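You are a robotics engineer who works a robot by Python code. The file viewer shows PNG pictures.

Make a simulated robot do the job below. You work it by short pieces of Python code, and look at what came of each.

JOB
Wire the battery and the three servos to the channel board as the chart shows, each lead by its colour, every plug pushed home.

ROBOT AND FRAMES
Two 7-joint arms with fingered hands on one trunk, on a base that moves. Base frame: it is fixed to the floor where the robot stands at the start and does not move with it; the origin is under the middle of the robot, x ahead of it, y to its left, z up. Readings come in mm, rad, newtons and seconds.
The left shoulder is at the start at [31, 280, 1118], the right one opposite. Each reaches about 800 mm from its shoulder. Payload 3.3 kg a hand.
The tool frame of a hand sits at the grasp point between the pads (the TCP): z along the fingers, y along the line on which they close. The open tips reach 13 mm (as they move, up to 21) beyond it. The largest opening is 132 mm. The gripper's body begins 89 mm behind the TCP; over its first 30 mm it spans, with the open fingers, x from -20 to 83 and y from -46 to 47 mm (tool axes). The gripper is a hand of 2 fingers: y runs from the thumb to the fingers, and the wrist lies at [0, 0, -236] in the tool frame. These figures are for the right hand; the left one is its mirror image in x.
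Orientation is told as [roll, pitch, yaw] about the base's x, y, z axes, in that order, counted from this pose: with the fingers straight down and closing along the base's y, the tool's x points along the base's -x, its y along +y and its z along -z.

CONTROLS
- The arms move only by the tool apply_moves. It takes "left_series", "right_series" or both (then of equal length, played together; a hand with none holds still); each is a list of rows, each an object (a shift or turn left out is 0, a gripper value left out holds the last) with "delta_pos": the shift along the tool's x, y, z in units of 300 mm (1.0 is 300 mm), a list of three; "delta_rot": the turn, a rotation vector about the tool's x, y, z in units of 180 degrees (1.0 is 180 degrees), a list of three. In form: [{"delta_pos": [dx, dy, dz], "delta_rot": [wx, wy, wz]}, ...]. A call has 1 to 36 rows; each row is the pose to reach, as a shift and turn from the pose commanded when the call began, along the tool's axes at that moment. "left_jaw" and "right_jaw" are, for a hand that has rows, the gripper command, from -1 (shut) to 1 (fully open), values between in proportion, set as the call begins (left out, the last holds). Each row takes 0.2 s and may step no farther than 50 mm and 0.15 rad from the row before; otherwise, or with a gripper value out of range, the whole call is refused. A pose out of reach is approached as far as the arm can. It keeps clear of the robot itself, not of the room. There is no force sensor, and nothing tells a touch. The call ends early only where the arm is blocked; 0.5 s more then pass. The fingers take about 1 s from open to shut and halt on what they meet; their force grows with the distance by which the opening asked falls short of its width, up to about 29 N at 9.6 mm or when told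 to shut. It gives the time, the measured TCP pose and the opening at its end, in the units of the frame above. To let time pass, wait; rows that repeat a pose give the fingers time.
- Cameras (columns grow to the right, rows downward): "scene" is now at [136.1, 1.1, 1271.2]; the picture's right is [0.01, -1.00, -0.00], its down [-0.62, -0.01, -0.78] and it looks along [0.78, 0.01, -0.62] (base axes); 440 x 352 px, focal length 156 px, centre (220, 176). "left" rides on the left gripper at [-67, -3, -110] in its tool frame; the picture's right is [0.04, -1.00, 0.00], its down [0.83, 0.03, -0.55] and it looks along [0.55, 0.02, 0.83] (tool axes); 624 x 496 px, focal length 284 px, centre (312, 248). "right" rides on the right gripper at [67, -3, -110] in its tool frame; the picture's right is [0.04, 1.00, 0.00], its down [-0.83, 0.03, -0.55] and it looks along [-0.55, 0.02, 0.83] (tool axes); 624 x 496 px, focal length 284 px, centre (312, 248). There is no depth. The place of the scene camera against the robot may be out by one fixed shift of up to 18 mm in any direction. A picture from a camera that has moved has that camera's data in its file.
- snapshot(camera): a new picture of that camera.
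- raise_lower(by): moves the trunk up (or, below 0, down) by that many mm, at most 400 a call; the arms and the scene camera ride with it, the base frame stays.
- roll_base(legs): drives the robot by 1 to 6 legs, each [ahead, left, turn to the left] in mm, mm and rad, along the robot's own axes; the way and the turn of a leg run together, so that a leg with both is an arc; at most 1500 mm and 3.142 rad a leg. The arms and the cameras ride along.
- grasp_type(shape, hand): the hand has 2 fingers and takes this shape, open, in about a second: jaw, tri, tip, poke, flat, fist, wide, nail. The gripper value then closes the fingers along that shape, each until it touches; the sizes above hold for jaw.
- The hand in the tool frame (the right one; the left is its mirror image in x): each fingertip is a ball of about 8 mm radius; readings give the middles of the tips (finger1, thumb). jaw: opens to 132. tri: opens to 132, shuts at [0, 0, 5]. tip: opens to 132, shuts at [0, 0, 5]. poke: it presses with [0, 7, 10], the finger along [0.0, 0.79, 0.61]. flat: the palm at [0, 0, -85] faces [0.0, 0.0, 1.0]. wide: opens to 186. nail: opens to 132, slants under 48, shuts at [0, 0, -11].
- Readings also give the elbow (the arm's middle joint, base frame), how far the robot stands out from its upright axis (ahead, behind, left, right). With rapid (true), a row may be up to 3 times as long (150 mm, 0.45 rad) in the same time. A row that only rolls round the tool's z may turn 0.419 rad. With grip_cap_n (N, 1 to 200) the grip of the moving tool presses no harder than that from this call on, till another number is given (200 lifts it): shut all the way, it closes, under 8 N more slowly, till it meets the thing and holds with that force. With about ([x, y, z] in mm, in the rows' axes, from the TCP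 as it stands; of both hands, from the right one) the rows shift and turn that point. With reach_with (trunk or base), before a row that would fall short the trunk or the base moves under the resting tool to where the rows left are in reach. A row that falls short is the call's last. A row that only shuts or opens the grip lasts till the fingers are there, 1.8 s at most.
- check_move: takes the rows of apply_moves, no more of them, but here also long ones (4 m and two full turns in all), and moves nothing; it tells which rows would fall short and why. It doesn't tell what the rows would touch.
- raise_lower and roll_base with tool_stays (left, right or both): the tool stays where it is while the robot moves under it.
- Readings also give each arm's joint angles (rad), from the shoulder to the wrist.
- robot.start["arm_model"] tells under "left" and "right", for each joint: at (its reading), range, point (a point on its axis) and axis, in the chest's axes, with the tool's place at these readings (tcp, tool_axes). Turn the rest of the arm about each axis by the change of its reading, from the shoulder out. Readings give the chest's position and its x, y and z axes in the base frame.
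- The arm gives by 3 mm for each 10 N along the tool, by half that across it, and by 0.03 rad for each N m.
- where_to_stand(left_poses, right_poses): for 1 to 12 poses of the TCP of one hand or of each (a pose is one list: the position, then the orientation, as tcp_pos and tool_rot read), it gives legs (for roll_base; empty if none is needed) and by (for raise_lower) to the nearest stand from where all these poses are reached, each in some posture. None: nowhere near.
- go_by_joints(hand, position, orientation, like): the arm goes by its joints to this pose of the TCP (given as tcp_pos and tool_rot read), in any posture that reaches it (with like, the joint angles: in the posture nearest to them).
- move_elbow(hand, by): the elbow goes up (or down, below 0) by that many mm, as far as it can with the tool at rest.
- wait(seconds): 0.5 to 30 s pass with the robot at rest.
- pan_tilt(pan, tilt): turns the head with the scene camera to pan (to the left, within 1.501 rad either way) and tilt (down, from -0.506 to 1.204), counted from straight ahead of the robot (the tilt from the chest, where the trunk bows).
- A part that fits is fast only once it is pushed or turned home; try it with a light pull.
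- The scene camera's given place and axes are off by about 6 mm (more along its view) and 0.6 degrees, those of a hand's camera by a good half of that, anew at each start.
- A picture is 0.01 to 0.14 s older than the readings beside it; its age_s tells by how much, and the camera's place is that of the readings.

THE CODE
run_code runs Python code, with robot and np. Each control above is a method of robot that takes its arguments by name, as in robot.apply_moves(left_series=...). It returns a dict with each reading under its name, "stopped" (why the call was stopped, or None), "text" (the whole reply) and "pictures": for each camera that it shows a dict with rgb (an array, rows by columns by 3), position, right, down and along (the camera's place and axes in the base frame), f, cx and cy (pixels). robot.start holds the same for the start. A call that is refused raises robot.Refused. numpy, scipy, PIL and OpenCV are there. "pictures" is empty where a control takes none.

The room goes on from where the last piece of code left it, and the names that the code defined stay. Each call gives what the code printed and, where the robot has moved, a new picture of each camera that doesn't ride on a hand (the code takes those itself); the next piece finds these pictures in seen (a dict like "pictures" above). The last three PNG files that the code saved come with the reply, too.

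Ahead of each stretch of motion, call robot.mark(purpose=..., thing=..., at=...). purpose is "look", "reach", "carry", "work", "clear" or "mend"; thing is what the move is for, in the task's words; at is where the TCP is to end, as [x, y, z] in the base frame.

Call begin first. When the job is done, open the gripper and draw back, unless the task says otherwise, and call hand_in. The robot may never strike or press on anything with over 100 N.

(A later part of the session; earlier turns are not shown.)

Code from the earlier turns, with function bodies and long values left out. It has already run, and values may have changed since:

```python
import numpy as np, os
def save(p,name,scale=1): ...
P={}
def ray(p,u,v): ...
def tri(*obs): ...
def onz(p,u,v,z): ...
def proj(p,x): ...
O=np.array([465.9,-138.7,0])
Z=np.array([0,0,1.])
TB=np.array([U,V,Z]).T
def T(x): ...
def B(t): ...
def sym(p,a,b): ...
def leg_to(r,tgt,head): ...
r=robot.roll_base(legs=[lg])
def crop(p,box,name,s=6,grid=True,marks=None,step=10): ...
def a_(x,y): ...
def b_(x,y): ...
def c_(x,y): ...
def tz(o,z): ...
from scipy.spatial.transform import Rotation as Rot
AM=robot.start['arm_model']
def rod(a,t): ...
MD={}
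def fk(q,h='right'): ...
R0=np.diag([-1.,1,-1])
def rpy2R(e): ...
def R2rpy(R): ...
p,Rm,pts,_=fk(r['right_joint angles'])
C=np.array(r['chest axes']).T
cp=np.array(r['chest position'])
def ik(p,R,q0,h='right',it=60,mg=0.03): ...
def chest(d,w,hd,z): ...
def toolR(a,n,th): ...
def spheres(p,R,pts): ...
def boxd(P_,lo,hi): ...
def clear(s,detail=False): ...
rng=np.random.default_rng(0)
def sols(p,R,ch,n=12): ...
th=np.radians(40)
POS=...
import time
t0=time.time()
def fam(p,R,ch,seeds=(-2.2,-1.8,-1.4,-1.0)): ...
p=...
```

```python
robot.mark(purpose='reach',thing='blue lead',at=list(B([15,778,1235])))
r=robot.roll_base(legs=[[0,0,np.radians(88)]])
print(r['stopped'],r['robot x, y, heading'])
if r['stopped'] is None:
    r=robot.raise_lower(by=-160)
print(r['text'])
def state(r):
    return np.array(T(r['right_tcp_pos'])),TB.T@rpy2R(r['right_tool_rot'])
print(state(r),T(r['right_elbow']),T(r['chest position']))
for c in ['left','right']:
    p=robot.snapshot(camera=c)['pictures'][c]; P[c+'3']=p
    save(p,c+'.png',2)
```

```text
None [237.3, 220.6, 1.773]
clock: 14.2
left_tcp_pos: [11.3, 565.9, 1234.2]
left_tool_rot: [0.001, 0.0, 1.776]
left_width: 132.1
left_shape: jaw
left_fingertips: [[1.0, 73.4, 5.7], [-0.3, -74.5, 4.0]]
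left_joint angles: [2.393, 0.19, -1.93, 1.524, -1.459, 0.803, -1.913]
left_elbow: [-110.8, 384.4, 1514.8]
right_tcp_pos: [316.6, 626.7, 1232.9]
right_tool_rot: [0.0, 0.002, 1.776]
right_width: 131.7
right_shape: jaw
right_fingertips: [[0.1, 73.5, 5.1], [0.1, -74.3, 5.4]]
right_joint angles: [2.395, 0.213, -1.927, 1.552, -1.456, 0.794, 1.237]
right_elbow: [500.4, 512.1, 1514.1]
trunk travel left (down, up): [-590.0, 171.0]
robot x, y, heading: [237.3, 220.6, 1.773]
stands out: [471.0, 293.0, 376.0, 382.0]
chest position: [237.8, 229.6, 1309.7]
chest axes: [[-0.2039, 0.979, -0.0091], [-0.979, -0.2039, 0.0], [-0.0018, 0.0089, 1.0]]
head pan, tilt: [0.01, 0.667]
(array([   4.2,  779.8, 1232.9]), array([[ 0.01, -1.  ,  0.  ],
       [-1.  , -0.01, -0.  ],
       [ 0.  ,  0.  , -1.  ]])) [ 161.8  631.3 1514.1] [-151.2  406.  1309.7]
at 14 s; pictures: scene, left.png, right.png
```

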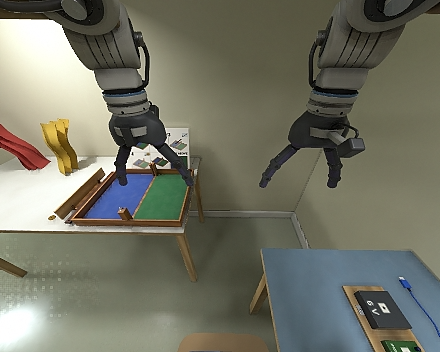

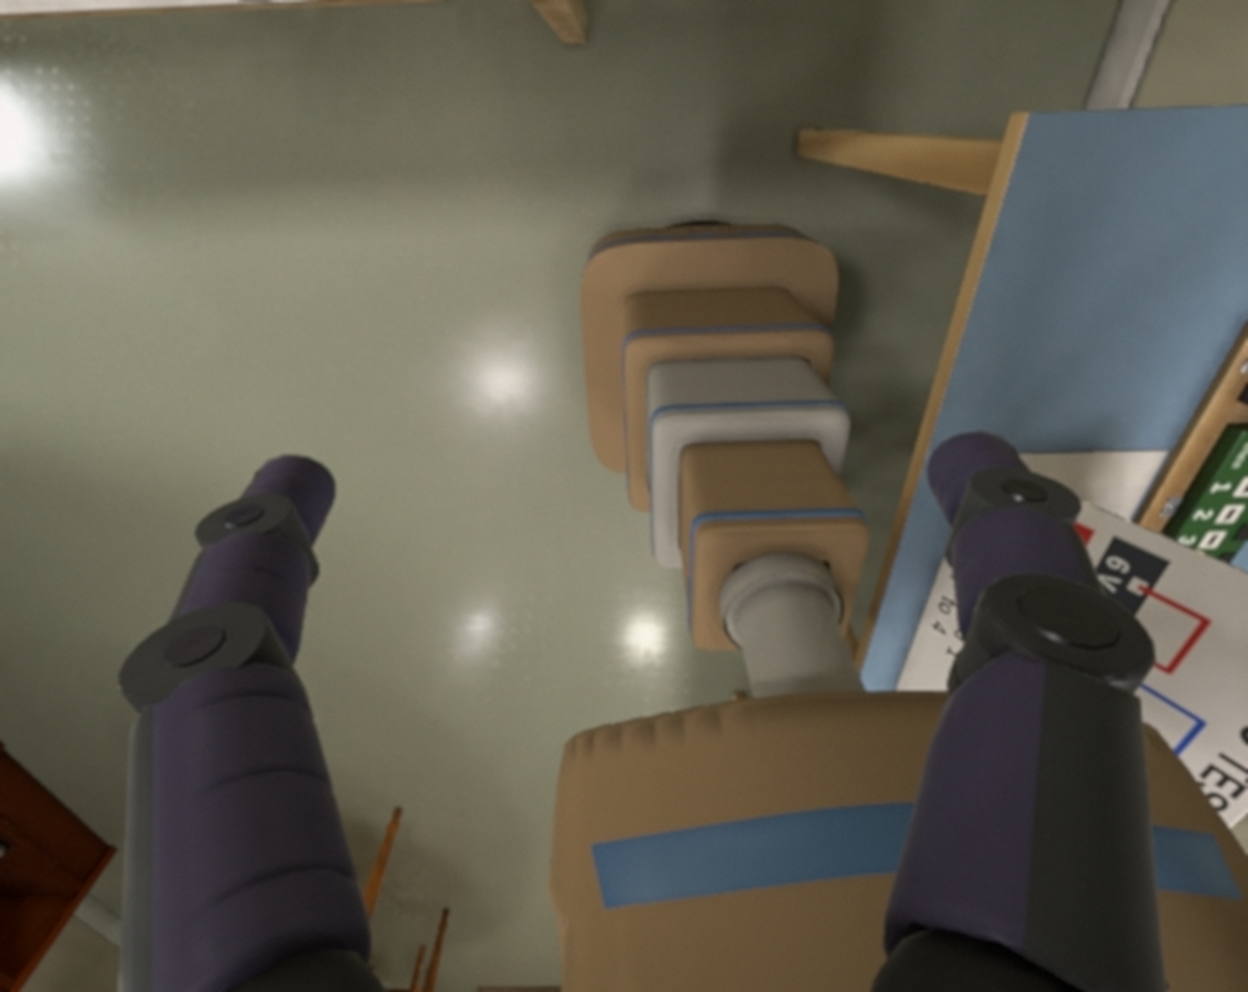

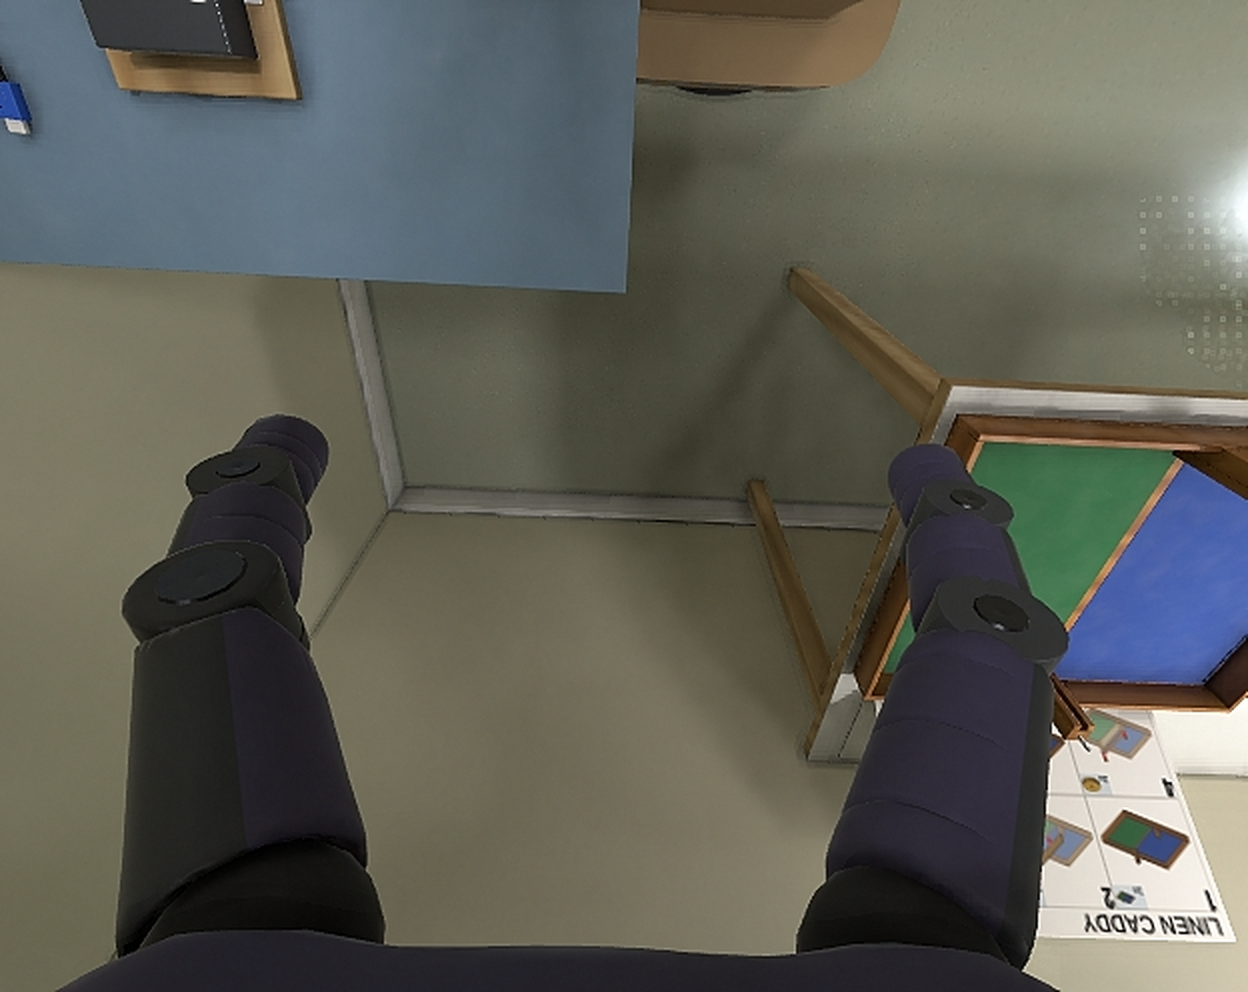

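```python
from scipy.interpolate import PchipInterpolator
def RR(psi,phi,roll=0):
    ps,ph=np.radians([psi,phi]);a=np.array([np.cos(ps),np.sin(ps),0])
    z=np.sin(ph)*a-np.cos(ph)*Z;x=np.cos(ph)*a+np.sin(ph)*Z
    return rod(a,np.radians(roll))@np.array([x,np.cross(z,x),z]).T
def ang(R):
    y=R[:,1];roll=np.degrees(np.arcsin(-y[2]))
    psi=np.arctan2(y[0],-y[1]);a=np.array([np.cos(psi),np.sin(psi),0])
    R1_=rod(a,-np.radians(roll))@R
    return np.array([np.degrees(psi),np.degrees(np.arctan2(R1_[:,2]@a,-R1_[2,2])),roll])
def Tf(x): return TB.T@(np.array(x,float)-O)
def state(r): return Tf(r['right_tcp_pos']),TB.T@rpy2R(r['right_tool_rot'])
G={'r':r,'psi':-90.}
def cur():
    p,R=state(G['r']);a=ang(R);a[0]+=360*np.round((G['psi']-a[0])/360);return np.r_[p,a]
def plan(wps,step=40,rstep=0.13,ease=True,start=None):
    W=[cur() if start is None else np.array(start,float)]+[np.r_[w,np.zeros(6-len(w))] for w in wps];W=np.array(W,float)
    def dist(a,b): return max(np.linalg.norm(a[:3]-b[:3])/step,np.linalg.norm(Rot.from_matrix(RR(*a[3:])@RR(*b[3:]).T).as_rotvec())/rstep)
    s=np.r_[0,np.cumsum([max(1e-3,np.linalg.norm(W[i,:3]-W[i+1,:3])/step,np.radians(np.linalg.norm(W[i,3:]-W[i+1,3:]))/rstep) for i in range(len(W)-1)])]
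    f=PchipInterpolator(s,W,axis=0)
    D=f(np.linspace(0,s[-1],300));c=np.r_[0,np.cumsum([dist(D[i],D[i+1])+1e-9 for i in range(299)])]
    n=max(1,int(np.ceil(c[-1]+(0.5 if ease and c[-1]>2 else 0))))
    wts=np.ones(n)
    if ease and c[-1]>2: wts[-1]=0.5
    cc=np.cumsum(wts)/wts.sum()*c[-1]
    return f(np.interp(cc,c,np.linspace(0,s[-1],300)))
def rows_of(path,start=None):
    c=cur() if start is None else np.array(start,float);p0=c[:3];R0_=RR(*c[3:]);out=[]
    for w in path:
        out.append({'delta_pos':[float(v) for v in R0_.T@(w[:3]-p0)/300],'delta_rot':[float(v) for v in Rot.from_matrix(R0_.T@RR(*w[3:])).as_rotvec()/np.pi]})
    return out
def chest_now():
    r=G['r'];return Tf(r['chest position']),Rot.from_matrix(TB.T@np.array(r['chest axes']).T).as_matrix()
def sim(path,verbose=True,ch=None,q=None):
    cp,C=ch or chest_now();q=np.array(G['r']['right_joint angles']) if q is None else q;m=MD['right']
    for i,w in enumerate(path):
        R=RR(*w[3:]);q,e=ik(C.T@(w[:3]-cp),C.T@R,q,mg=0.05)
        pw=fk(q)[2]@C.T+cp;cl=clear(spheres(w[:3],R,pw),True);k=min(cl,key=lambda k:cl[k][0])
        if verbose and (i%3==0 or i==len(path)-1 or e>3e-3): print(i,w.round(),q,'err',round(e,3),'elb',pw[3].round(),k,cl[k])
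    return q
def chk(path):
    return robot.check_move(right_series=rows_of(path))['text']
def jawv(mm): return float(np.clip(mm/132*2-1,-1,1))
def show(r):
    c=cur();print('t',r['clock'],'stop',r['stopped'],'pose',c.round(1),'w',r['right_width'],'q',np.array(r['right_joint angles']),'elb',T(r['right_elbow']),'chest',T(r['chest position']))
def run(path,jaw=None,start=None,**kw):
    assert len(path)<=36
    a=dict(right_series=rows_of(path,start),**kw)
    if jaw is not None: a['right_jaw']=jawv(jaw)
    r=robot.apply_moves(**a);G['r']=r;G['psi']=path[-1][3];G['cmd']=np.array(path[-1]);show(r);return r
PIC=[]
def snap(name='right.png',s=2):
    p=robot.snapshot(camera='right')['pictures']['right'];p=dict(p);p['state']=state(G['r']);p['r']=G['r'];PIC.append(p)
    if name: save(p,name,s)
    print('PIC',len(PIC)-1);return p
print(cur(),ang(RR(30,20,5)))
p1=plan([[330,690,1070,0,10]]);sim(p1);print(len(p1),chk(p1))
p2=plan([[330,690,1070,0,10],[469,680,890,90,50],[469,718,835,90,50]]);sim(p2);print(len(p2),chk(p2))
```

```text
[   4.18  779.81 1232.9   -89.59    0.11   -0.  ] [30. 20.  5.]
0 [  30.  773. 1220.  -82.    1.    0.] [ 2.39  0.29 -1.97  1.64 -1.41  0.78  1.12] err 0.0 elb [ 186.  628. 1511.] chart (165, 0)
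3 [ 108.  751. 1181.  -61.    3.    0.] [ 2.4   0.52 -2.08  1.87 -1.37  0.69  0.72] err 0.0 elb [ 251.  615. 1495.] chart (165, 0)
6 [ 187.  730. 1142.  -39.    6.    0.] [ 2.42  0.72 -2.23  2.02 -1.38  0.55  0.24] err 0.0 elb [ 302.  593. 1474.] chart (165, 0)
9 [ 265.  708. 1103.  -18.    8.    0.] [ 2.46  0.92 -2.4   2.1  -1.41  0.36 -0.28] err 0.0 elb [ 349.  562. 1445.] chart (144, 17)
11 [ 317.  694. 1077.   -4.   10.    0.] [ 2.48  1.06 -2.52  2.11 -1.42  0.19 -0.64] err 0.026 elb [ 374.  540. 1420.] chart (147, 17)
12 [ 330.  690. 1070.    0.   10.    0.] [ 2.46  1.09 -2.52  2.09 -1.42  0.14 -0.73] err 0.05 elb [ 378.  539. 1411.] chart (153, 17)
13 every row is in reach
right fingertips at the last pose, as now bent (base frame): [[669.0, 529.0, 1066.0], [640.0, 674.0, 1066.0]]
0 [  38.  770. 1220.  -82.    0.    0.] [ 2.4   0.33 -1.96  1.68 -1.41  0.76  1.13] err 0.0 elb [ 197.  625. 1511.] chart (165, 0)
3 [ 134.  740. 1180.  -60.    1.    0.] [ 2.43  0.64 -2.07  1.97 -1.39  0.65  0.69] err 0.0 elb [ 282.  598. 1489.] chart (165, 0)
6 [ 220.  714. 1140.  -38.    4.    0.] [ 2.5   0.86 -2.28  2.08 -1.42  0.52  0.13] err 0.0 elb [ 334.  565. 1464.] chart (165, 0)
9 [ 291.  696. 1099.  -16.    7.    0.] [ 2.56  1.01 -2.51  2.11 -1.42  0.33 -0.41] err 0.0 elb [ 365.  538. 1440.] chart (143, 17)
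10 [ 311.  693. 1086.   -8.    9.    0.] [ 2.51  1.04 -2.52  2.11 -1.42  0.24 -0.56] err 0.029 elb [ 371.  540. 1427.] chart (145, 17)
11 [ 328.  690. 1072.   -1.   10.    0.] [ 2.46  1.08 -2.52  2.09 -1.42  0.15 -0.71] err 0.048 elb [ 377.  539. 1413.] chart (152, 17)
12 [ 343.  689. 1059.    6.   11.    0.] [ 2.42  1.13 -2.52  2.08 -1.42  0.06 -0.87] err 0.057 elb [ 384.  535. 1399.] wall (156, 5)
13 [ 356.  688. 1048.   14.   14.    0.] [ 2.39  1.18 -2.52  2.08 -1.42 -0.03 -1.02] err 0.063 elb [ 391.  529. 1386.] wall (149, 5)
14 [ 369.  687. 1039.   21.   16.    0.] [ 2.37  1.24 -2.52  2.1  -1.42 -0.14 -1.16] err 0.066 elb [ 398.  519. 1373.] wall (142, 5)
15 [ 380.  686. 1030.   27.   19.    0.] [ 2.36  1.32 -2.52  2.12 -1.42 -0.25 -1.32] err 0.067 elb [ 406.  505. 1357.] wall (134, 5)
16 [ 391.  685. 1021.   34.   22.    0.] [ 2.37  1.42 -2.52  2.14 -1.42 -0.37 -1.48] err 0.065 elb [ 414.  484. 1337.] wall (126, 5)
17 [ 402.  684. 1013.   41.   25.    0.] [ 2.39  1.55 -2.52  2.17 -1.42 -0.49 -1.69] err 0.061 elb [ 419.  458. 1311.] wall (121, 5)
18 [ 412.  684. 1005.   48.   28.    0.] [ 2.06  1.76 -2.1   2.22 -1.4  -0.55 -1.97] err 0.0 elb [ 420.  406. 1284.] wall (120, 5)
21 [440. 682. 976.  68.  38.   0.] [ 1.72  2.06 -2.08  2.12 -0.6  -0.47 -2.95] err 0.0 elb [ 399.  315. 1280.] board (126, 18)
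24 [466. 680. 922.  87.  49.   0.] [-0.88  1.78 -0.8   1.63  0.96 -0.11 -2.95] err 0.0 elb [ 418.  469. 1320.] board (83, 18)
25 [469. 682. 883.  90.  50.   0.] [-1.1   1.67 -0.48  1.48  0.85  0.03 -2.95] err 0.067 elb [ 420.  451. 1295.] board (61, 18)
26 [469. 706. 851.  90.  50.   0.] [-1.1   1.66 -0.34  1.49  0.68  0.03 -2.95] err 0.154 elb [ 420.  453. 1294.] table (49, 17)
27 [469. 718. 835.  90.  50.   0.] [-1.1   1.69 -0.39  1.55  0.71 -0.06 -2.95] err 0.218 elb [ 419.  459. 1298.] table (34, 17)
28 right hand would fall short: row 13, 14, 15, 16, 17, 18, 19, 20, 21, 22, 23, 24, 25, 26, 27, 28 (row 13: joint 3, 5 at its end (1 is at the shoulder); short by 10.0 mm and 0.07 rad; another posture of the arm reaches the last pose; with reach_with the robot looks for a place from which the rows are in reach)
right fingertips at the last pose, as now bent (base frame): [[856.0, 675.0, 833.0], [711.0, 646.0, 832.0]]
at 14 s; pictures: scene
```

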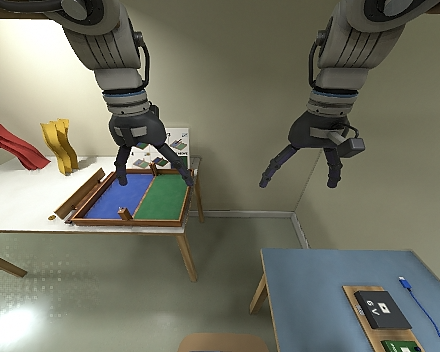

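```python
def short(path):
    t=chk(path).split('\n')[0];return t[:60]+(' ... '+t[t.find('(row'):][:150] if '(row' in t else '')
for wps in [
 [[370,690,1030,0,-10],[450,700,940,50,15],[469,690,880,90,50],[469,718,835,90,50]],
 [[370,690,1030,-20,-10],[450,720,920,20,10],[469,700,870,90,50],[469,718,835,90,50]],
 [[400,680,1020,0,-15],[460,720,920,60,10],[469,710,870,90,45],[469,718,835,90,45]],
 [[400,680,1020,0,-15],[460,720,920,60,10],[469,710,870,90,50],[469,718,835,90,50]]]:
    p=plan(wps);print(len(p),short(p));sim(p)
```

```text
1041.   -6.  -10.    0.] [ 2.46  1.37 -2.52  1.7  -1.42  0.31 -1.19] err 0.033 elb [ 411.  491. 1353.] wall (129, 16)
12 [ 373.  690. 1027.    2.  -10.    0.] [ 2.41  1.38 -2.52  1.62 -1.42  0.31 -1.4 ] err 0.011 elb [ 411.  492. 1349.] wall (112, 16)
15 [414. 694. 988.  22.  -3.   0.] [ 2.25  1.34 -2.52  1.53 -1.3   0.21 -1.81] err 0.0 elb [ 408.  505. 1344.] wall (91, 16)
18 [441. 699. 956.  40.   8.   0.] [ 2.21  1.45 -2.52  1.65 -1.17 -0.08 -2.09] err 0.0 elb [ 416.  481. 1322.] wall (97, 16)
21 [455. 699. 930.  58.  21.   0.] [ 2.21  1.73 -2.5   1.78 -0.99 -0.36 -2.58] err 0.0 elb [ 419.  416. 1275.] board (97, 18)
24 [463. 695. 916.  74.  35.   0.] [ 0.96  1.77 -1.83  1.84 -0.1  -0.24 -2.95] err 0.001 elb [ 420.  398. 1322.] board (81, 18)
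27 [469. 690. 885.  90.  50.   0.] [-1.1   1.68 -0.45  1.49  0.82  0.02 -2.95] err 0.06 elb [ 420.  454. 1296.] board (62, 18)
28 [469. 707. 851.  90.  50.   0.] [-1.1   1.66 -0.34  1.49  0.67  0.03 -2.95] err 0.154 elb [ 419.  453. 1294.] table (50, 17)
29 [469. 718. 835.  90.  50.   0.] [-1.1   1.69 -0.39  1.55  0.71 -0.06 -2.95] err 0.218 elb [ 419.  459. 1298.] table (34, 17)
30 right hand would fall short: row 9, 10, 11, 12, 29, 30 (row  ... (row 9: joint 3, 5 at its end (1 is at the shoulder); short by 20.0 mm and 0.07 rad; another posture of the arm reaches the last pose; with reach_with
0 [  39.  768. 1219.  -85.   -2.    0.] [ 2.4   0.37 -1.92  1.75 -1.41  0.71  1.23] err 0.0 elb [ 207.  623. 1509.] chart (165, 0)
3 [ 143.  734. 1172.  -69.   -6.    0.] [ 2.43  0.82 -1.99  2.16 -1.38  0.51  0.94] err 0.0 elb [ 323.  577. 1467.] chart (165, 0)
6 [ 246.  708. 1120.  -51.   -9.    0.] [ 2.63  1.22 -2.35  2.21 -1.41  0.36  0.25] err 0.0 elb [ 394.  502. 1405.] wall (146, 5)
7 [ 279.  701. 1100.  -44.  -10.    0.] [ 2.71  1.3  -2.52  2.13 -1.42  0.32 -0.04] err 0.013 elb [ 404.  486. 1387.] wall (136, 5)
8 [ 311.  695. 1079.  -37.  -10.    0.] [ 2.62  1.35 -2.52  1.99 -1.42  0.27 -0.34] err 0.054 elb [ 409.  486. 1368.] wall (131, 5)
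9 [ 339.  692. 1058.  -30.  -10.    0.] [ 2.54  1.4  -2.52  1.85 -1.42  0.25 -0.64] err 0.06 elb [ 412.  483. 1352.] wall (128, 5)
10 [ 363.  690. 1037.  -22.  -10.    0.] [ 2.49  1.43 -2.52  1.72 -1.42  0.25 -0.92] err 0.04 elb [ 415.  479. 1341.] wall (125, 5)
12 [402. 696. 993.  -8.  -7.   0.] [ 2.29  1.39 -2.52  1.54 -1.31  0.25 -1.3 ] err 0.0 elb [ 412.  494. 1339.] wall (89, 16)
15 [441. 716. 937.  11.   4.   0.] [ 2.    1.25 -2.52  1.46 -1.05  0.11 -1.56] err 0.0 elb [ 399.  533. 1334.] wall (75, 16)
18 [454. 719. 911.  30.  15.   0.] [ 1.93  1.33 -2.52  1.61 -0.9  -0.2  -1.83] err 0.0 elb [ 407.  515. 1319.] wall (91, 16)
21 [460. 715. 903.  49.  26.   0.] [ 1.92  1.56 -2.52  1.78 -0.66 -0.46 -2.33] err 0.0 elb [ 420.  452. 1295.] board (76, 18)
24 [465. 708. 897.  68.  37.   0.] [ 1.67  1.74 -2.47  1.8  -0.12 -0.37 -2.95] err 0.001 elb [ 419.  395. 1285.] board (64, 18)
27 [469. 701. 883.  87.  48.   0.] [-1.1   1.69 -0.39  1.53  0.74 -0.04 -2.95] err 0.045 elb [ 419.  458. 1297.] board (60, 18)
28 [469. 708. 852.  90.  50.   0.] [-1.1   1.67 -0.34  1.49  0.67  0.03 -2.95] err 0.151 elb [ 419.  454. 1295.] table (51, 17)
29 [469. 718. 835.  90.  50.   0.] [-1.1   1.69 -0.39  1.55  0.71 -0.06 -2.95] err 0.218 elb [ 419.  459. 1298.] table (34, 17)
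30 right hand would fall short: row 8, 9, 10, 11, 12, 13, 14, 1 ... (row 8: joint 3, 5 at its end (1 is at the shoulder); short by 5.0 mm and 0.017 rad; another posture of the arm reaches the last pose; with reach_with
0 [  39.  769. 1218.  -84.   -2.    0.] [ 2.39  0.37 -1.92  1.76 -1.4   0.7   1.22] err 0.0 elb [ 208.  623. 1509.] chart (165, 0)
3 [ 143.  737. 1170.  -66.   -9.    0.] [ 2.43  0.85 -1.98  2.19 -1.36  0.47  0.9 ] err 0.0 elb [ 330.  572. 1463.] chart (165, 0)
6 [ 247.  709. 1121.  -46.  -13.    0.] [ 2.69  1.29 -2.38  2.2  -1.42  0.36  0.11] err 0.0 elb [ 403.  488. 1390.] wall (137, 5)
7 [ 281.  701. 1103.  -39.  -14.    0.] [ 2.74  1.35 -2.52  2.09 -1.42  0.33 -0.2 ] err 0.036 elb [ 409.  479. 1374.] wall (131, 5)
8 [ 311.  694. 1086.  -32.  -14.    0.] [ 2.64  1.39 -2.52  1.93 -1.42  0.32 -0.5 ] err 0.078 elb [ 412.  480. 1360.] wall (128, 5)
9 [ 339.  688. 1070.  -24.  -15.    0.] [ 2.56  1.41 -2.52  1.77 -1.42  0.34 -0.81] err 0.092 elb [ 413.  480. 1351.] wall (127, 5)
10 [ 362.  684. 1054.  -17.  -15.    0.] [ 2.48  1.41 -2.52  1.63 -1.42  0.36 -1.09] err 0.084 elb [ 413.  482. 1345.] wall (118, 16)
11 [ 382.  681. 1039.   -9.  -15.    0.] [ 2.41  1.41 -2.52  1.51 -1.42  0.39 -1.34] err 0.061 elb [ 413.  486. 1343.] wall (96, 16)
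12 [ 397.  680. 1024.   -2.  -15.    0.] [ 2.35  1.39 -2.52  1.42 -1.42  0.42 -1.55] err 0.03 elb [ 412.  490. 1342.] wall (80, 16)
15 [427. 689. 985.  20. -11.   0.] [ 2.11  1.26 -2.52  1.25 -1.29  0.47 -1.97] err 0.0 elb [ 400.  527. 1344.] wall (63, 16)
18 [447. 708. 952.  40.  -3.   0.] [ 2.02  1.24 -2.52  1.3  -1.12  0.3  -2.2 ] err 0.0 elb [ 398.  536. 1337.] wall (73, 16)
21 [459. 720. 922.  59.   9.   0.] [ 2.    1.37 -2.52  1.48 -0.92  0.03 -2.47] err 0.0 elb [ 410.  503. 1320.] wall (93, 16)
24 [465. 717. 904.  74.  24.   0.] [ 2.01  1.68 -2.52  1.65 -0.64 -0.18 -2.95] err 0.0 elb [ 420.  421. 1283.] board (79, 18)
27 [469. 711. 886.  88.  42.   0.] [-0.99  1.72 -0.4   1.54  0.55 -0.03 -2.95] err 0.0 elb [ 418.  466. 1305.] board (64, 18)
28 [469. 713. 854.  90.  45.   0.] [-1.1   1.7  -0.29  1.5   0.57  0.01 -2.95] err 0.107 elb [ 419.  463. 1299.] board (53, 18)
29 [469. 718. 835.  90.  45.   0.] [-1.1   1.69 -0.26  1.51  0.51  0.01 -2.95] err 0.164 elb [ 419.  463. 1298.] table (37, 17)
31 right hand would fall short: row 9, 10, 11, 12, 13, 14, 15,  ... (row 9: joint 3, 5 at its end (1 is at the shoulder); short by 36.0 mm and 0.122 rad; another posture of the arm reaches the last pose; with reach_wit
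0 [  38.  769. 1218.  -84.   -2.    0.] [ 2.39  0.37 -1.92  1.76 -1.4   0.7   1.22] err 0.0 elb [ 208.  623. 1509.] chart (165, 0)
3 [ 141.  737. 1171.  -67.   -8.    0.] [ 2.43  0.84 -1.98  2.19 -1.36  0.48  0.91] err 0.0 elb [ 328.  573. 1464.] chart (165, 0)
6 [ 244.  710. 1122.  -47.  -13.    0.] [ 2.66  1.28 -2.35  2.21 -1.42  0.36  0.14] err 0.001 elb [ 402.  491. 1392.] wall (138, 5)
7 [ 277.  701. 1105.  -40.  -13.    0.] [ 2.75  1.35 -2.52  2.11 -1.42  0.34 -0.16] err 0.029 elb [ 409.  478. 1376.] wall (131, 5)
8 [ 307.  695. 1089.  -33.  -14.    0.] [ 2.65  1.38 -2.52  1.96 -1.42  0.32 -0.46] err 0.074 elb [ 411.  480. 1362.] wall (129, 5)
9 [ 335.  689. 1072.  -25.  -15.    0.] [ 2.57  1.41 -2.52  1.8  -1.42  0.33 -0.77] err 0.091 elb [ 413.  480. 1352.] wall (127, 5)
10 [ 358.  685. 1057.  -18.  -15.    0.] [ 2.49  1.41 -2.52  1.65 -1.42  0.36 -1.05] err 0.086 elb [ 413.  482. 1346.] wall (123, 16)
11 [ 378.  682. 1041.  -11.  -15.    0.] [ 2.43  1.41 -2.52  1.53 -1.42  0.39 -1.3 ] err 0.066 elb [ 413.  485. 1343.] wall (100, 16)
12 [ 394.  680. 1027.   -3.  -15.    0.] [ 2.37  1.39 -2.52  1.43 -1.42  0.41 -1.51] err 0.036 elb [ 412.  489. 1342.] wall (83, 16)
15 [425. 688. 988.  18. -12.   0.] [ 2.13  1.27 -2.52  1.26 -1.3   0.47 -1.95] err 0.0 elb [ 401.  525. 1344.] wall (63, 16)
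18 [445. 706. 955.  38.  -4.   0.] [ 2.02  1.23 -2.52  1.29 -1.14  0.33 -2.18] err 0.0 elb [ 397.  538. 1338.] wall (71, 16)
21 [458. 719. 925.  57.   8.   0.] [ 2.    1.34 -2.52  1.45 -0.95  0.06 -2.44] err 0.0 elb [ 408.  510. 1323.] wall (90, 16)
24 [464. 718. 907.  72.  23.   0.] [ 2.01  1.65 -2.52  1.65 -0.68 -0.19 -2.87] err 0.0 elb [ 420.  430. 1287.] board (81, 18)
27 [468. 713. 894.  84.  41.   0.] [-0.6   1.71 -0.69  1.62  0.42 -0.08 -2.95] err 0.0 elb [ 420.  456. 1316.] board (67, 18)
28 [469. 711. 886.  88.  47.   0.] [-1.1   1.7  -0.35  1.52  0.69 -0.03 -2.95] err 0.031 elb [ 419.  462. 1299.] board (62, 18)
29 [469. 713. 854.  90.  50.   0.] [-1.1   1.67 -0.33  1.49  0.66  0.02 -2.95] err 0.149 elb [ 419.  456. 1295.] board (52, 18)
30 [469. 718. 835.  90.  50.   0.] [-1.1   1.69 -0.39  1.55  0.71 -0.06 -2.95] err 0.218 elb [ 419.  459. 1298.] table (34, 17)
at 14 s; pictures: scene
```

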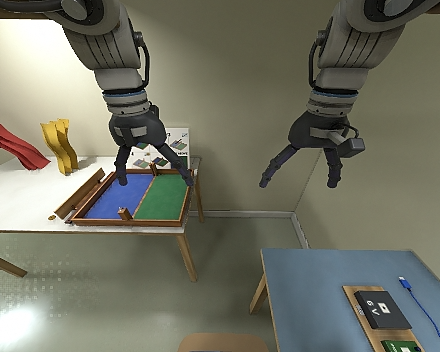

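```python
from scipy.optimize import minimize
def bestq(w,ch=None,q0=None,cl_want=40):
    cp,C=ch or chest_now();m=MD['right'];R=RR(*np.r_[w[3:],0][:3]);p=np.array(w[:3],float)
    s=fam(p,R,(cp,C),seeds=(-2.3,-2.0,-1.7,-1.4,-1.0));return sorted(s,key=lambda x:-x[3])
def q2w(q,ch,psi_ref):
    cp,C=ch;x,Rx,pts,_=fk(q);a=ang(C@Rx);a[0]+=360*np.round((psi_ref-a[0])/360);return np.r_[C@x+cp,a]
def jpath(qs,ch=None,n=8,psi=None):
    ch=ch or chest_now();psi=G['psi'] if psi is None else psi;qs=np.array(qs)
    s=np.r_[0,np.cumsum(np.linalg.norm(np.diff(qs,axis=0),axis=1))];f=PchipInterpolator(s,qs,axis=0);out=[]
    for t in np.linspace(0,s[-1],n+1)[1:]:
        w=q2w(f(t),ch,psi);psi=w[3];out.append(w)
    return np.array(out)
for w in [[469,718,835,90,50],[469,690,875,90,50],[400,600,980,0,-10]]:
    print(w)
    for s in bestq(w)[:4]: print('  ',s[0],round(s[1]),s[2].round(),round(s[3],2))
qg=bestq([469,690,875,90,50])[0][0]
jp=jpath([G['r']['right_joint angles'],qg]);print(jp.round())
p=plan(list(jp));print(len(p),short(p))
```

```text
[469, 718, 835, 90, 50]
   [ 0.66  1.3  -2.26  1.16  0.86 -0.01 -2.87] 34 [ 403.  472. 1221.] 0.13
   [ 0.78  1.26 -2.47  1.13  0.93 -0.06 -2.8 ] 34 [ 400.  484. 1220.] 0.09
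   [ 0.56  1.32 -2.09  1.17  0.81  0.03 -2.92] 34 [ 404.  465. 1221.] 0.08
   [ 0.56  1.32 -2.09  1.17  0.81  0.03 -2.92] 34 [ 405.  465. 1221.] 0.08
[469, 690, 875, 90, 50]
   [ 2.45  2.38 -2.49  1.44 -0.65  0.11  2.26] 58 [ 343.  314. 1144.] 0.07
[400, 600, 980, 0, -10]
   [ 0.16  1.93 -0.77  1.86 -0.87  0.36 -1.37] 86 [ 408.  433. 1397.] 0.6
   [ 0.04  1.99 -0.74  1.87 -0.76  0.38 -1.34] 86 [ 403.  443. 1411.] 0.58
   [ 0.03  1.99 -0.74  1.87 -0.74  0.39 -1.33] 86 [ 402.  444. 1413.] 0.57
   [ 0.    2.01 -0.73  1.87 -0.71  0.39 -1.32] 86 [ 401.  447. 1416.] 0.56
[[  68.  827. 1247. -107.   -4.  -12.]
 [ 146.  864. 1246. -126.   -2.  -24.]
 [ 232.  882. 1228. -149.    6.  -33.]
 [ 318.  879. 1190. -177.   19.  -38.]
 [ 394.  855. 1133. -205.   34.  -35.]
 [ 450.  812. 1057. -230.   45.  -27.]
 [ 477.  755.  969. -251.   51.  -14.]
 [ 469.  690.  875. -270.   50.   -0.]]
25 right hand would fall short: row 25 (row 25: joint 1, 3 at i ... (row 25: joint 1, 3 at its end (1 is at the shoulder); short by 16.0 mm and 5.428 rad; another posture of the arm reaches the last pose; with reach_wi
at 14 s; pictures: scene
```

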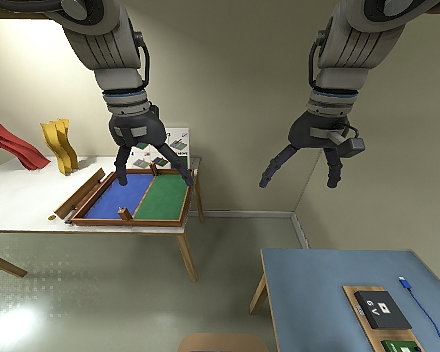

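```python
def scan(w,ch,q7=None):
    # trace the self-motion from a seed; best margin in the q7<2.3 family
    s=bestq(w,ch);s=[x for x in s if x[0][0]<2.0]
    if not s: return None
    m=MD['right'];cp,C=ch;pc=C.T@(np.array(w[:3])-cp);Rc=C.T@RR(*w[3:5]);best=s[0][0];bm=s[0][3]
    for sg in (1,-1):
        q=s[0][0].copy();prev=None
        for i in range(25):
            x,Rx,pts,axs=fk(q);J=np.vstack([np.cross(axs,x-pts).T/300,axs.T]);nv=np.linalg.svd(J)[2][-1]
            nv=nv*(sg if prev is None else np.sign(nv@prev));prev=nv
            q,e=ik(pc,Rc,q+0.12*nv,mg=0)
            if e>2e-3: break
            mg=np.minimum(q-m['rng'][:,0],m['rng'][:,1]-q).min()
            if mg>bm: bm=mg;best=q.copy()
    return best,round(bm,2)
for hd,z in [(90.3,1310),(90.3,1350),(97,1310),(97,1280)]:
    ch=chest(-153,398,np.radians(hd),z);print(hd,z)
    for w in [[469,718,835,90,50],[469,718,835,90,45],[469,718,890,90,45],[469,718,890,90,35],[541,592,835,90,45],[541,592,890,90,45]]:
        print('  ',w,scan(w,ch))
```

```text
90.3 1310
   [469, 718, 835, 90, 50] (array([ 0.73,  1.28, -2.34,  1.14,  0.89, -0.02, -2.84]), np.float64(0.16))
   [469, 718, 835, 90, 45] (array([ 0.93,  1.34, -2.44,  1.24,  0.72,  0.01, -2.89]), np.float64(0.12))
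   [469, 718, 890, 90, 45] None
   [469, 718, 890, 90, 35] (array([-0.94,  1.84, -0.43,  1.53,  0.43,  0.03, -2.85]), np.float64(0.15))
   [541, 592, 835, 90, 45] (array([-0.15,  1.24, -1.65,  0.66,  1.09,  0.26, -2.62]), np.float64(0.37))
   [541, 592, 890, 90, 45] (array([ 0.24,  1.48, -2.13,  1.02,  1.16,  0.15, -2.68]), np.float64(0.31))
90.3 1350
   [469, 718, 835, 90, 50] (array([ 0.51,  1.11, -2.26,  0.83,  0.95, -0.04, -2.67]), np.float64(0.31))
   [469, 718, 835, 90, 45] (array([ 0.65,  1.18, -2.29,  0.98,  0.79,  0.01, -2.76]), np.float64(0.24))
   [469, 718, 890, 90, 45] (array([ 1.05,  1.4 , -2.49,  1.32,  0.66,  0.03, -2.94]), np.float64(0.07))
   [469, 718, 890, 90, 35] None
   [541, 592, 835, 90, 45] (array([-0.21,  0.96, -1.14,  0.28,  0.86,  0.69, -2.8 ]), np.float64(0.2))
   [541, 592, 890, 90, 45] (array([-0.07,  1.32, -1.79,  0.78,  1.12,  0.2 , -2.63]), np.float64(0.34))
97 1310
   [469, 718, 835, 90, 50] (array([ 0.45,  1.3 , -2.31,  1.09,  1.09, -0.13, -2.73]), np.float64(0.26))
   [469, 718, 835, 90, 45] (array([ 0.58,  1.39, -2.29,  1.22,  0.91, -0.05, -2.81]), np.float64(0.19))
   [469, 718, 890, 90, 45] (array([-0.98,  1.67, -0.69,  1.46,  0.88, -0.04, -2.88]), np.float64(0.12))
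   [469, 718, 890, 90, 35] (array([-0.88,  1.83, -0.79,  1.54,  0.71, -0.02, -2.76]), np.float64(0.24))
   [541, 592, 835, 90, 45] (array([-0.61,  1.11, -1.08,  0.55,  1.1 ,  0.4 , -2.65]), np.float64(0.36))
   [541, 592, 890, 90, 45] (array([-0.89,  1.36, -1.06,  0.91,  1.23,  0.18, -2.65]), np.float64(0.23))
97 1280
   [469, 718, 835, 90, 50] (array([ 0.61,  1.43, -2.38,  1.27,  1.05, -0.08, -2.83]), np.float64(0.17))
   [469, 718, 835, 90, 45] (array([ 0.82,  1.53, -2.41,  1.38,  0.82, -0.  , -2.91]), np.float64(0.09))
   [469, 718, 890, 90, 45] (array([-0.93,  1.8 , -0.89,  1.54,  1.03, -0.11, -2.8 ]), np.float64(0.2))
   [469, 718, 890, 90, 35] (array([-0.8 ,  1.94, -0.96,  1.61,  0.81, -0.05, -2.71]), np.float64(0.29))
   [541, 592, 835, 90, 45] (array([-0.78,  1.26, -1.04,  0.8 ,  1.15,  0.28, -2.68]), np.float64(0.31))
   [541, 592, 890, 90, 45] (array([-0.98,  1.46, -1.13,  1.  ,  1.36,  0.06, -2.6 ]), np.float64(0.11))
at 14 s; pictures: none, as the robot has not moved
```

```python
q0=np.array(G['r']['right_joint angles'])
chn=chest_now()
qg=scan([469,735,875,90,50],chn);print(qg)
qg=qg[0] if qg else np.array([0.73,1.28,-2.34,1.14,0.89,-0.02,-2.84])
jp=jpath([q0,qg]);print(jp.round())
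p=plan(list(jp)+[[469,718,835,90,50,0]]);print(len(p),short(p))
for mid in [[380,740,1000,-10,0],[400,720,980,0,5],[380,760,980,0,10],[350,760,1000,-10,10]]:
  for pre in [[469,735,875,90,50],[469,740,880,85,48]]:
    p=plan([mid,pre,[469,718,835,90,50]]);print(mid,pre,len(p),short(p))
```

```text
(array([ 1.07,  1.42, -2.51,  1.35,  0.73,  0.01, -2.96]), np.float64(0.04))
[[   3.  825. 1180.  -60.   -7.  -11.]
 [  16.  868. 1123.  -32.  -22.  -11.]
 [  47.  901. 1063.  -13.  -33.    3.]
 [ 101.  918. 1002.    1.  -34.   22.]
 [ 177.  912.  943.   20.  -20.   41.]
 [ 269.  878.  896.   52.   13.   45.]
 [ 370.  817.  870.   78.   40.   28.]
 [ 469.  735.  875.   90.   50.   -0.]]
32 every row is in reach
[380, 740, 1000, -10, 0] [469, 735, 875, 90, 50] 30 right hand would fall short: row 28, 29, 30 (row 28: joint 7 ... (row 28: joint 7 at its end (1 is at the shoulder); short by 17.0 mm and 0.122 rad; another posture of the arm reaches the last pose; with reach_with 
[380, 740, 1000, -10, 0] [469, 740, 880, 85, 48] 29 right hand would fall short: row 27, 28, 29 (row 27: joint 7 ... (row 27: joint 7 at its end (1 is at the shoulder); short by 15.0 mm and 0.105 rad; another posture of the arm reaches the last pose; with reach_with 
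[400, 720, 980, 0, 5] [469, 735, 875, 90, 50] 29 right hand would fall short: row 27, 28, 29 (row 27: joint 7 ... (row 27: joint 7 at its end (1 is at the shoulder); short by 16.0 mm and 0.122 rad; another posture of the arm reaches the last pose; with reach_with 
[400, 720, 980, 0, 5] [469, 740, 880, 85, 48] 28 right hand would fall short: row 26, 27, 28 (row 26: joint 7 ... (row 26: joint 7 at its end (1 is at the shoulder); short by 13.0 mm and 0.105 rad; another posture of the arm reaches the last pose; with reach_with 
[380, 760, 980, 0, 10] [469, 735, 875, 90, 50] 29 right hand would fall short: row 26, 27, 28, 29 (row 26: joi ... (row 26: joint 7 at its end (1 is at the shoulder); short by 9.0 mm and 0.105 rad; another posture of the arm reaches the last pose; with reach_with t
[380, 760, 980, 0, 10] [469, 740, 880, 85, 48] 28 right hand would fall short: row 26, 27, 28 (row 26: joint 7 ... (row 26: joint 7 at its end (1 is at the shoulder); short by 15.0 mm and 0.105 rad; another posture of the arm reaches the last pose; with reach_with 
[350, 760, 1000, -10, 10] [469, 735, 875, 90, 50] 29 right hand would fall short: row 26, 27, 28, 29 (row 26: joi ... (row 26: joint 7 at its end (1 is at the shoulder); short by 11.0 mm and 0.105 rad; another posture of the arm reaches the last pose; with reach_with 
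[350, 760, 1000, -10, 10] [469, 740, 880, 85, 48] 28 right hand would fall short: row 26, 27, 28 (row 26: joint 7 ... (row 26: joint 7 at its end (1 is at the shoulder); short by 17.0 mm and 0.105 rad; another posture of the arm reaches the last pose; with reach_with
at 14 s; pictures: scene
```

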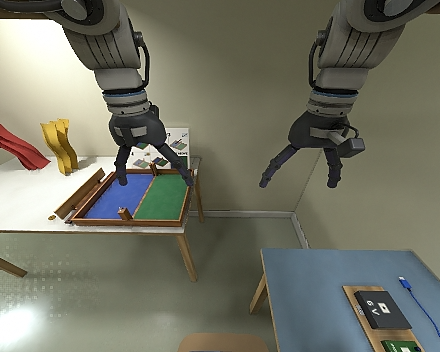

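```python
for w in [[425,575,835,72,50],[425,575,835,72,45],[425,575,890,72,45],[490,470,835,65,50],[490,470,890,65,45],[424,290,835,-90,50],[424,290,835,-90,45],[498,164,835,-90,45],[313,250,905,0,-45],[313,180,905,0,-45],[313,515,885,0,-45]]:
    print(w,scan(w,chn))
for mid in [[[330,600,1130,-90,0]],[[380,600,1100,-90,5]],[[400,560,1060,-80,10]],[[380,620,1080,-60,0]]]:
    p=plan(mid+[[424,330,900,-90,45],[424,290,835,-90,45]]);print(mid,len(p),short(p))
```

```text
[425, 575, 835, 72, 50] None
[425, 575, 835, 72, 45] None
[425, 575, 890, 72, 45] None
[490, 470, 835, 65, 50] (array([-0.6 ,  1.22, -1.5 ,  1.27,  1.38, -0.32, -2.9 ]), np.float64(0.09))
[490, 470, 890, 65, 45] (array([-0.78,  1.47, -1.43,  1.6 ,  1.42, -0.32, -2.95]), np.float64(0.05))
[424, 290, 835, -90, 50] (array([ 0.76,  1.31, -2.14,  1.42, -1.06,  0.1 ,  0.13]), np.float64(0.4))
[424, 290, 835, -90, 45] (array([ 0.7 ,  1.41, -2.05,  1.51, -1.  ,  0.02,  0.12]), np.float64(0.46))
[498, 164, 835, -90, 45] (array([-0.07,  1.4 , -1.7 ,  1.17, -0.6 ,  0.21, -0.1 ]), np.float64(0.87))
[313, 250, 905, 0, -45] (array([-0.71,  1.46, -1.71,  1.3 ,  1.01,  0.87, -1.36]), np.float64(0.44))
[313, 180, 905, 0, -45] (array([-1.03,  1.18, -1.51,  0.9 ,  1.28,  0.93, -1.18]), np.float64(0.12))
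[313, 515, 885, 0, -45] (array([ 0.45,  1.61, -1.56,  1.49, -0.51,  0.89, -1.64]), np.float64(0.95))
[[330, 600, 1130, -90, 0]] 22 right hand would fall short: row 8, 9, 10, 11, 12, 13, 14, 1 ... (row 8: joint 1, 3, 5 at its end (1 is at the shoulder); short by 27.0 mm and 0.0 rad; another posture of the arm reaches the last pose; with reach_wi
[[380, 600, 1100, -90, 5]] 23 right hand would fall short: row 8, 9, 10, 11, 12, 13, 14, 1 ... (row 8: joint 3, 5 at its end (1 is at the shoulder); short by 19.0 mm and 0.0 rad; another posture of the arm reaches the last pose; with reach_with 
[[400, 560, 1060, -80, 10]] 23 right hand would fall short: row 8, 9, 10, 11, 12, 13, 14, 1 ... (row 8: joint 3, 5 at its end (1 is at the shoulder); short by 10.0 mm and 0.0 rad; another posture of the arm reaches the last pose; with reach_with 
[[380, 620, 1080, -60, 0]] 23 right hand would fall short: row 8, 9, 10, 11, 12, 13, 14, 1 ... (row 8: joint 3, 5 at its end (1 is at the shoulder); short by 8.0 mm and 0.0 rad; another posture of the arm reaches the last pose; with reach_with t
at 14 s; pictures: scene
```

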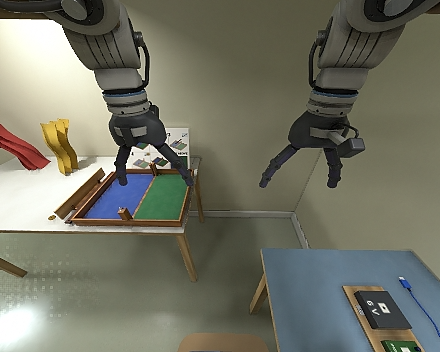

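```python
robot.mark(purpose='reach',thing='blue lead',at=list(B([469,718,835])))
r=robot.raise_lower(by=35);G['r']=r;show(r);chn=chest_now()
q0=np.array(r['right_joint angles'])
qg=scan([469,725,870,90,50],chn);print(qg)
for mid in [[380,740,1030,-10,0],[400,720,1000,0,5],[380,760,980,0,10],[330,800,980,0,10],[330,780,1000,-10,0]]:
  for pre in [[469,725,870,90,50],[460,760,880,80,45]]:
    p=plan([mid,pre,[469,718,835,90,50]]);print(mid,pre,len(p),short(p))
```

```text
t 15.3 stop None pose [   3.2  780.2 1266.1  -89.6    0.1    0.1] w 131.7 q [ 2.4   0.21 -1.93  1.54 -1.46  0.81  1.22] elb [ 162.   630.1 1550. ] chest [-151.3  406.  1341. ]
(array([ 0.75,  1.29, -2.35,  1.16,  0.86, -0.02, -2.86]), np.float64(0.15))
[380, 740, 1030, -10, 0] [469, 725, 870, 90, 50] 30 right hand would fall short: row 27, 28, 29, 30 (row 27: joi ... (row 27: joint 7 at its end (1 is at the shoulder); short by 11.0 mm and 0.105 rad; another posture of the arm reaches the last pose; with reach_with 
[380, 740, 1030, -10, 0] [460, 760, 880, 80, 45] 29 every row is in reach
[400, 720, 1000, 0, 5] [469, 725, 870, 90, 50] 29 right hand would fall short: row 27, 28, 29 (row 27: joint 1 ... (row 27: joint 1, 7 at its end (1 is at the shoulder); short by 20.0 mm and 0.14 rad; another posture of the arm reaches the last pose; with reach_wit
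[400, 720, 1000, 0, 5] [460, 760, 880, 80, 45] 28 every row is in reach
[380, 760, 980, 0, 10] [469, 725, 870, 90, 50] 29 every row is in reach
[380, 760, 980, 0, 10] [460, 760, 880, 80, 45] 28 every row is in reach
[330, 800, 980, 0, 10] [469, 725, 870, 90, 50] 28 every row is in reach
[330, 800, 980, 0, 10] [460, 760, 880, 80, 45] 27 every row is in reach
[330, 780, 1000, -10, 0] [469, 725, 870, 90, 50] 29 right hand would fall short: row 26 (row 26: joint 7 at its  ... (row 26: joint 7 at its end (1 is at the shoulder); short by 6.0 mm and 0.07 rad; another posture of the arm reaches the last pose; with reach_with th
[330, 780, 1000, -10, 0] [460, 760, 880, 80, 45] 28 every row is in reach
at 15 s; pictures: scene
```

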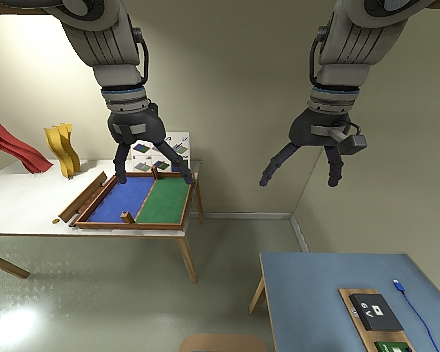

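```python
robot.mark(purpose='reach',thing='blue lead',at=list(B([469,718,835])))
p=plan([[375,755,985,0,8]]);print(short(p))
r=run(p,jaw=36)
pc=snap();print(r['right_fingertips'],r['right_tool_rot'])
```

```text
every row is in reach
t 18.4 stop None pose [380.2 753.  985.3  -0.1   8.1   0.1] w 35.3 q [ 1.83  1.13 -2.21  1.59 -1.22 -0.03 -1.12] elb [ 380.4  570.8 1366.4] chest [-148.5  404.8 1345.6]
PIC 0
[[0.4, 26.1, 6.1], [-0.9, -26.2, 4.7]] [-0.002, 0.142, -2.946]
at 18 s; pictures: scene, right.png
```

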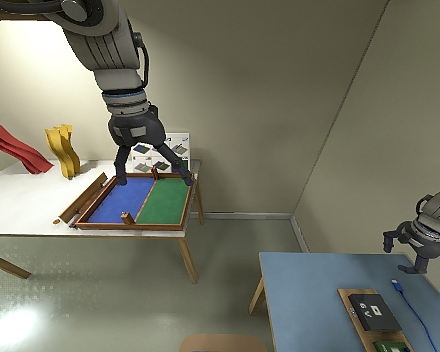

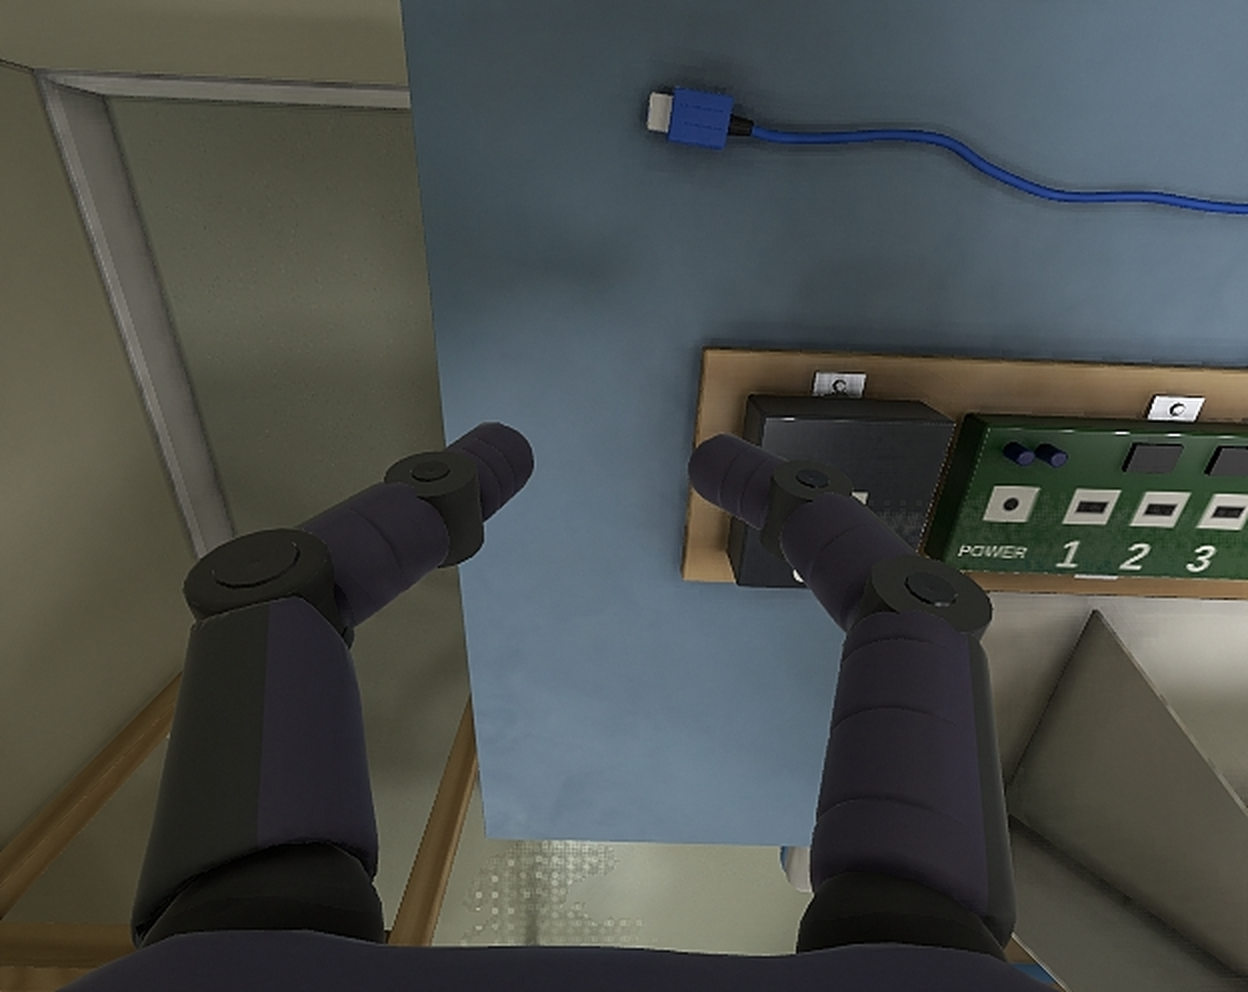

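```python
p=plan([[464,742,878,84,47]]);print(short(p), '|', short(plan([[464,742,878,84,47],[469,718,835,90,50]])))
r=run(p)
pc=snap()
crop(PIC[0],(310,30,400,90),'a.png',12)
```

```text
every row is in reach | every row is in reach
t 22.2 stop None pose [458.8 742.3 879.2  84.2  46.8   0.2] w 35.7 q [ 0.87  1.4  -2.22  1.42  0.58 -0.12 -2.97] elb [ 411.2  466.6 1281.8] chest [-148.9  404.8 1343.1]
PIC 1
at 22 s; pictures: scene, right.png, a.png
```

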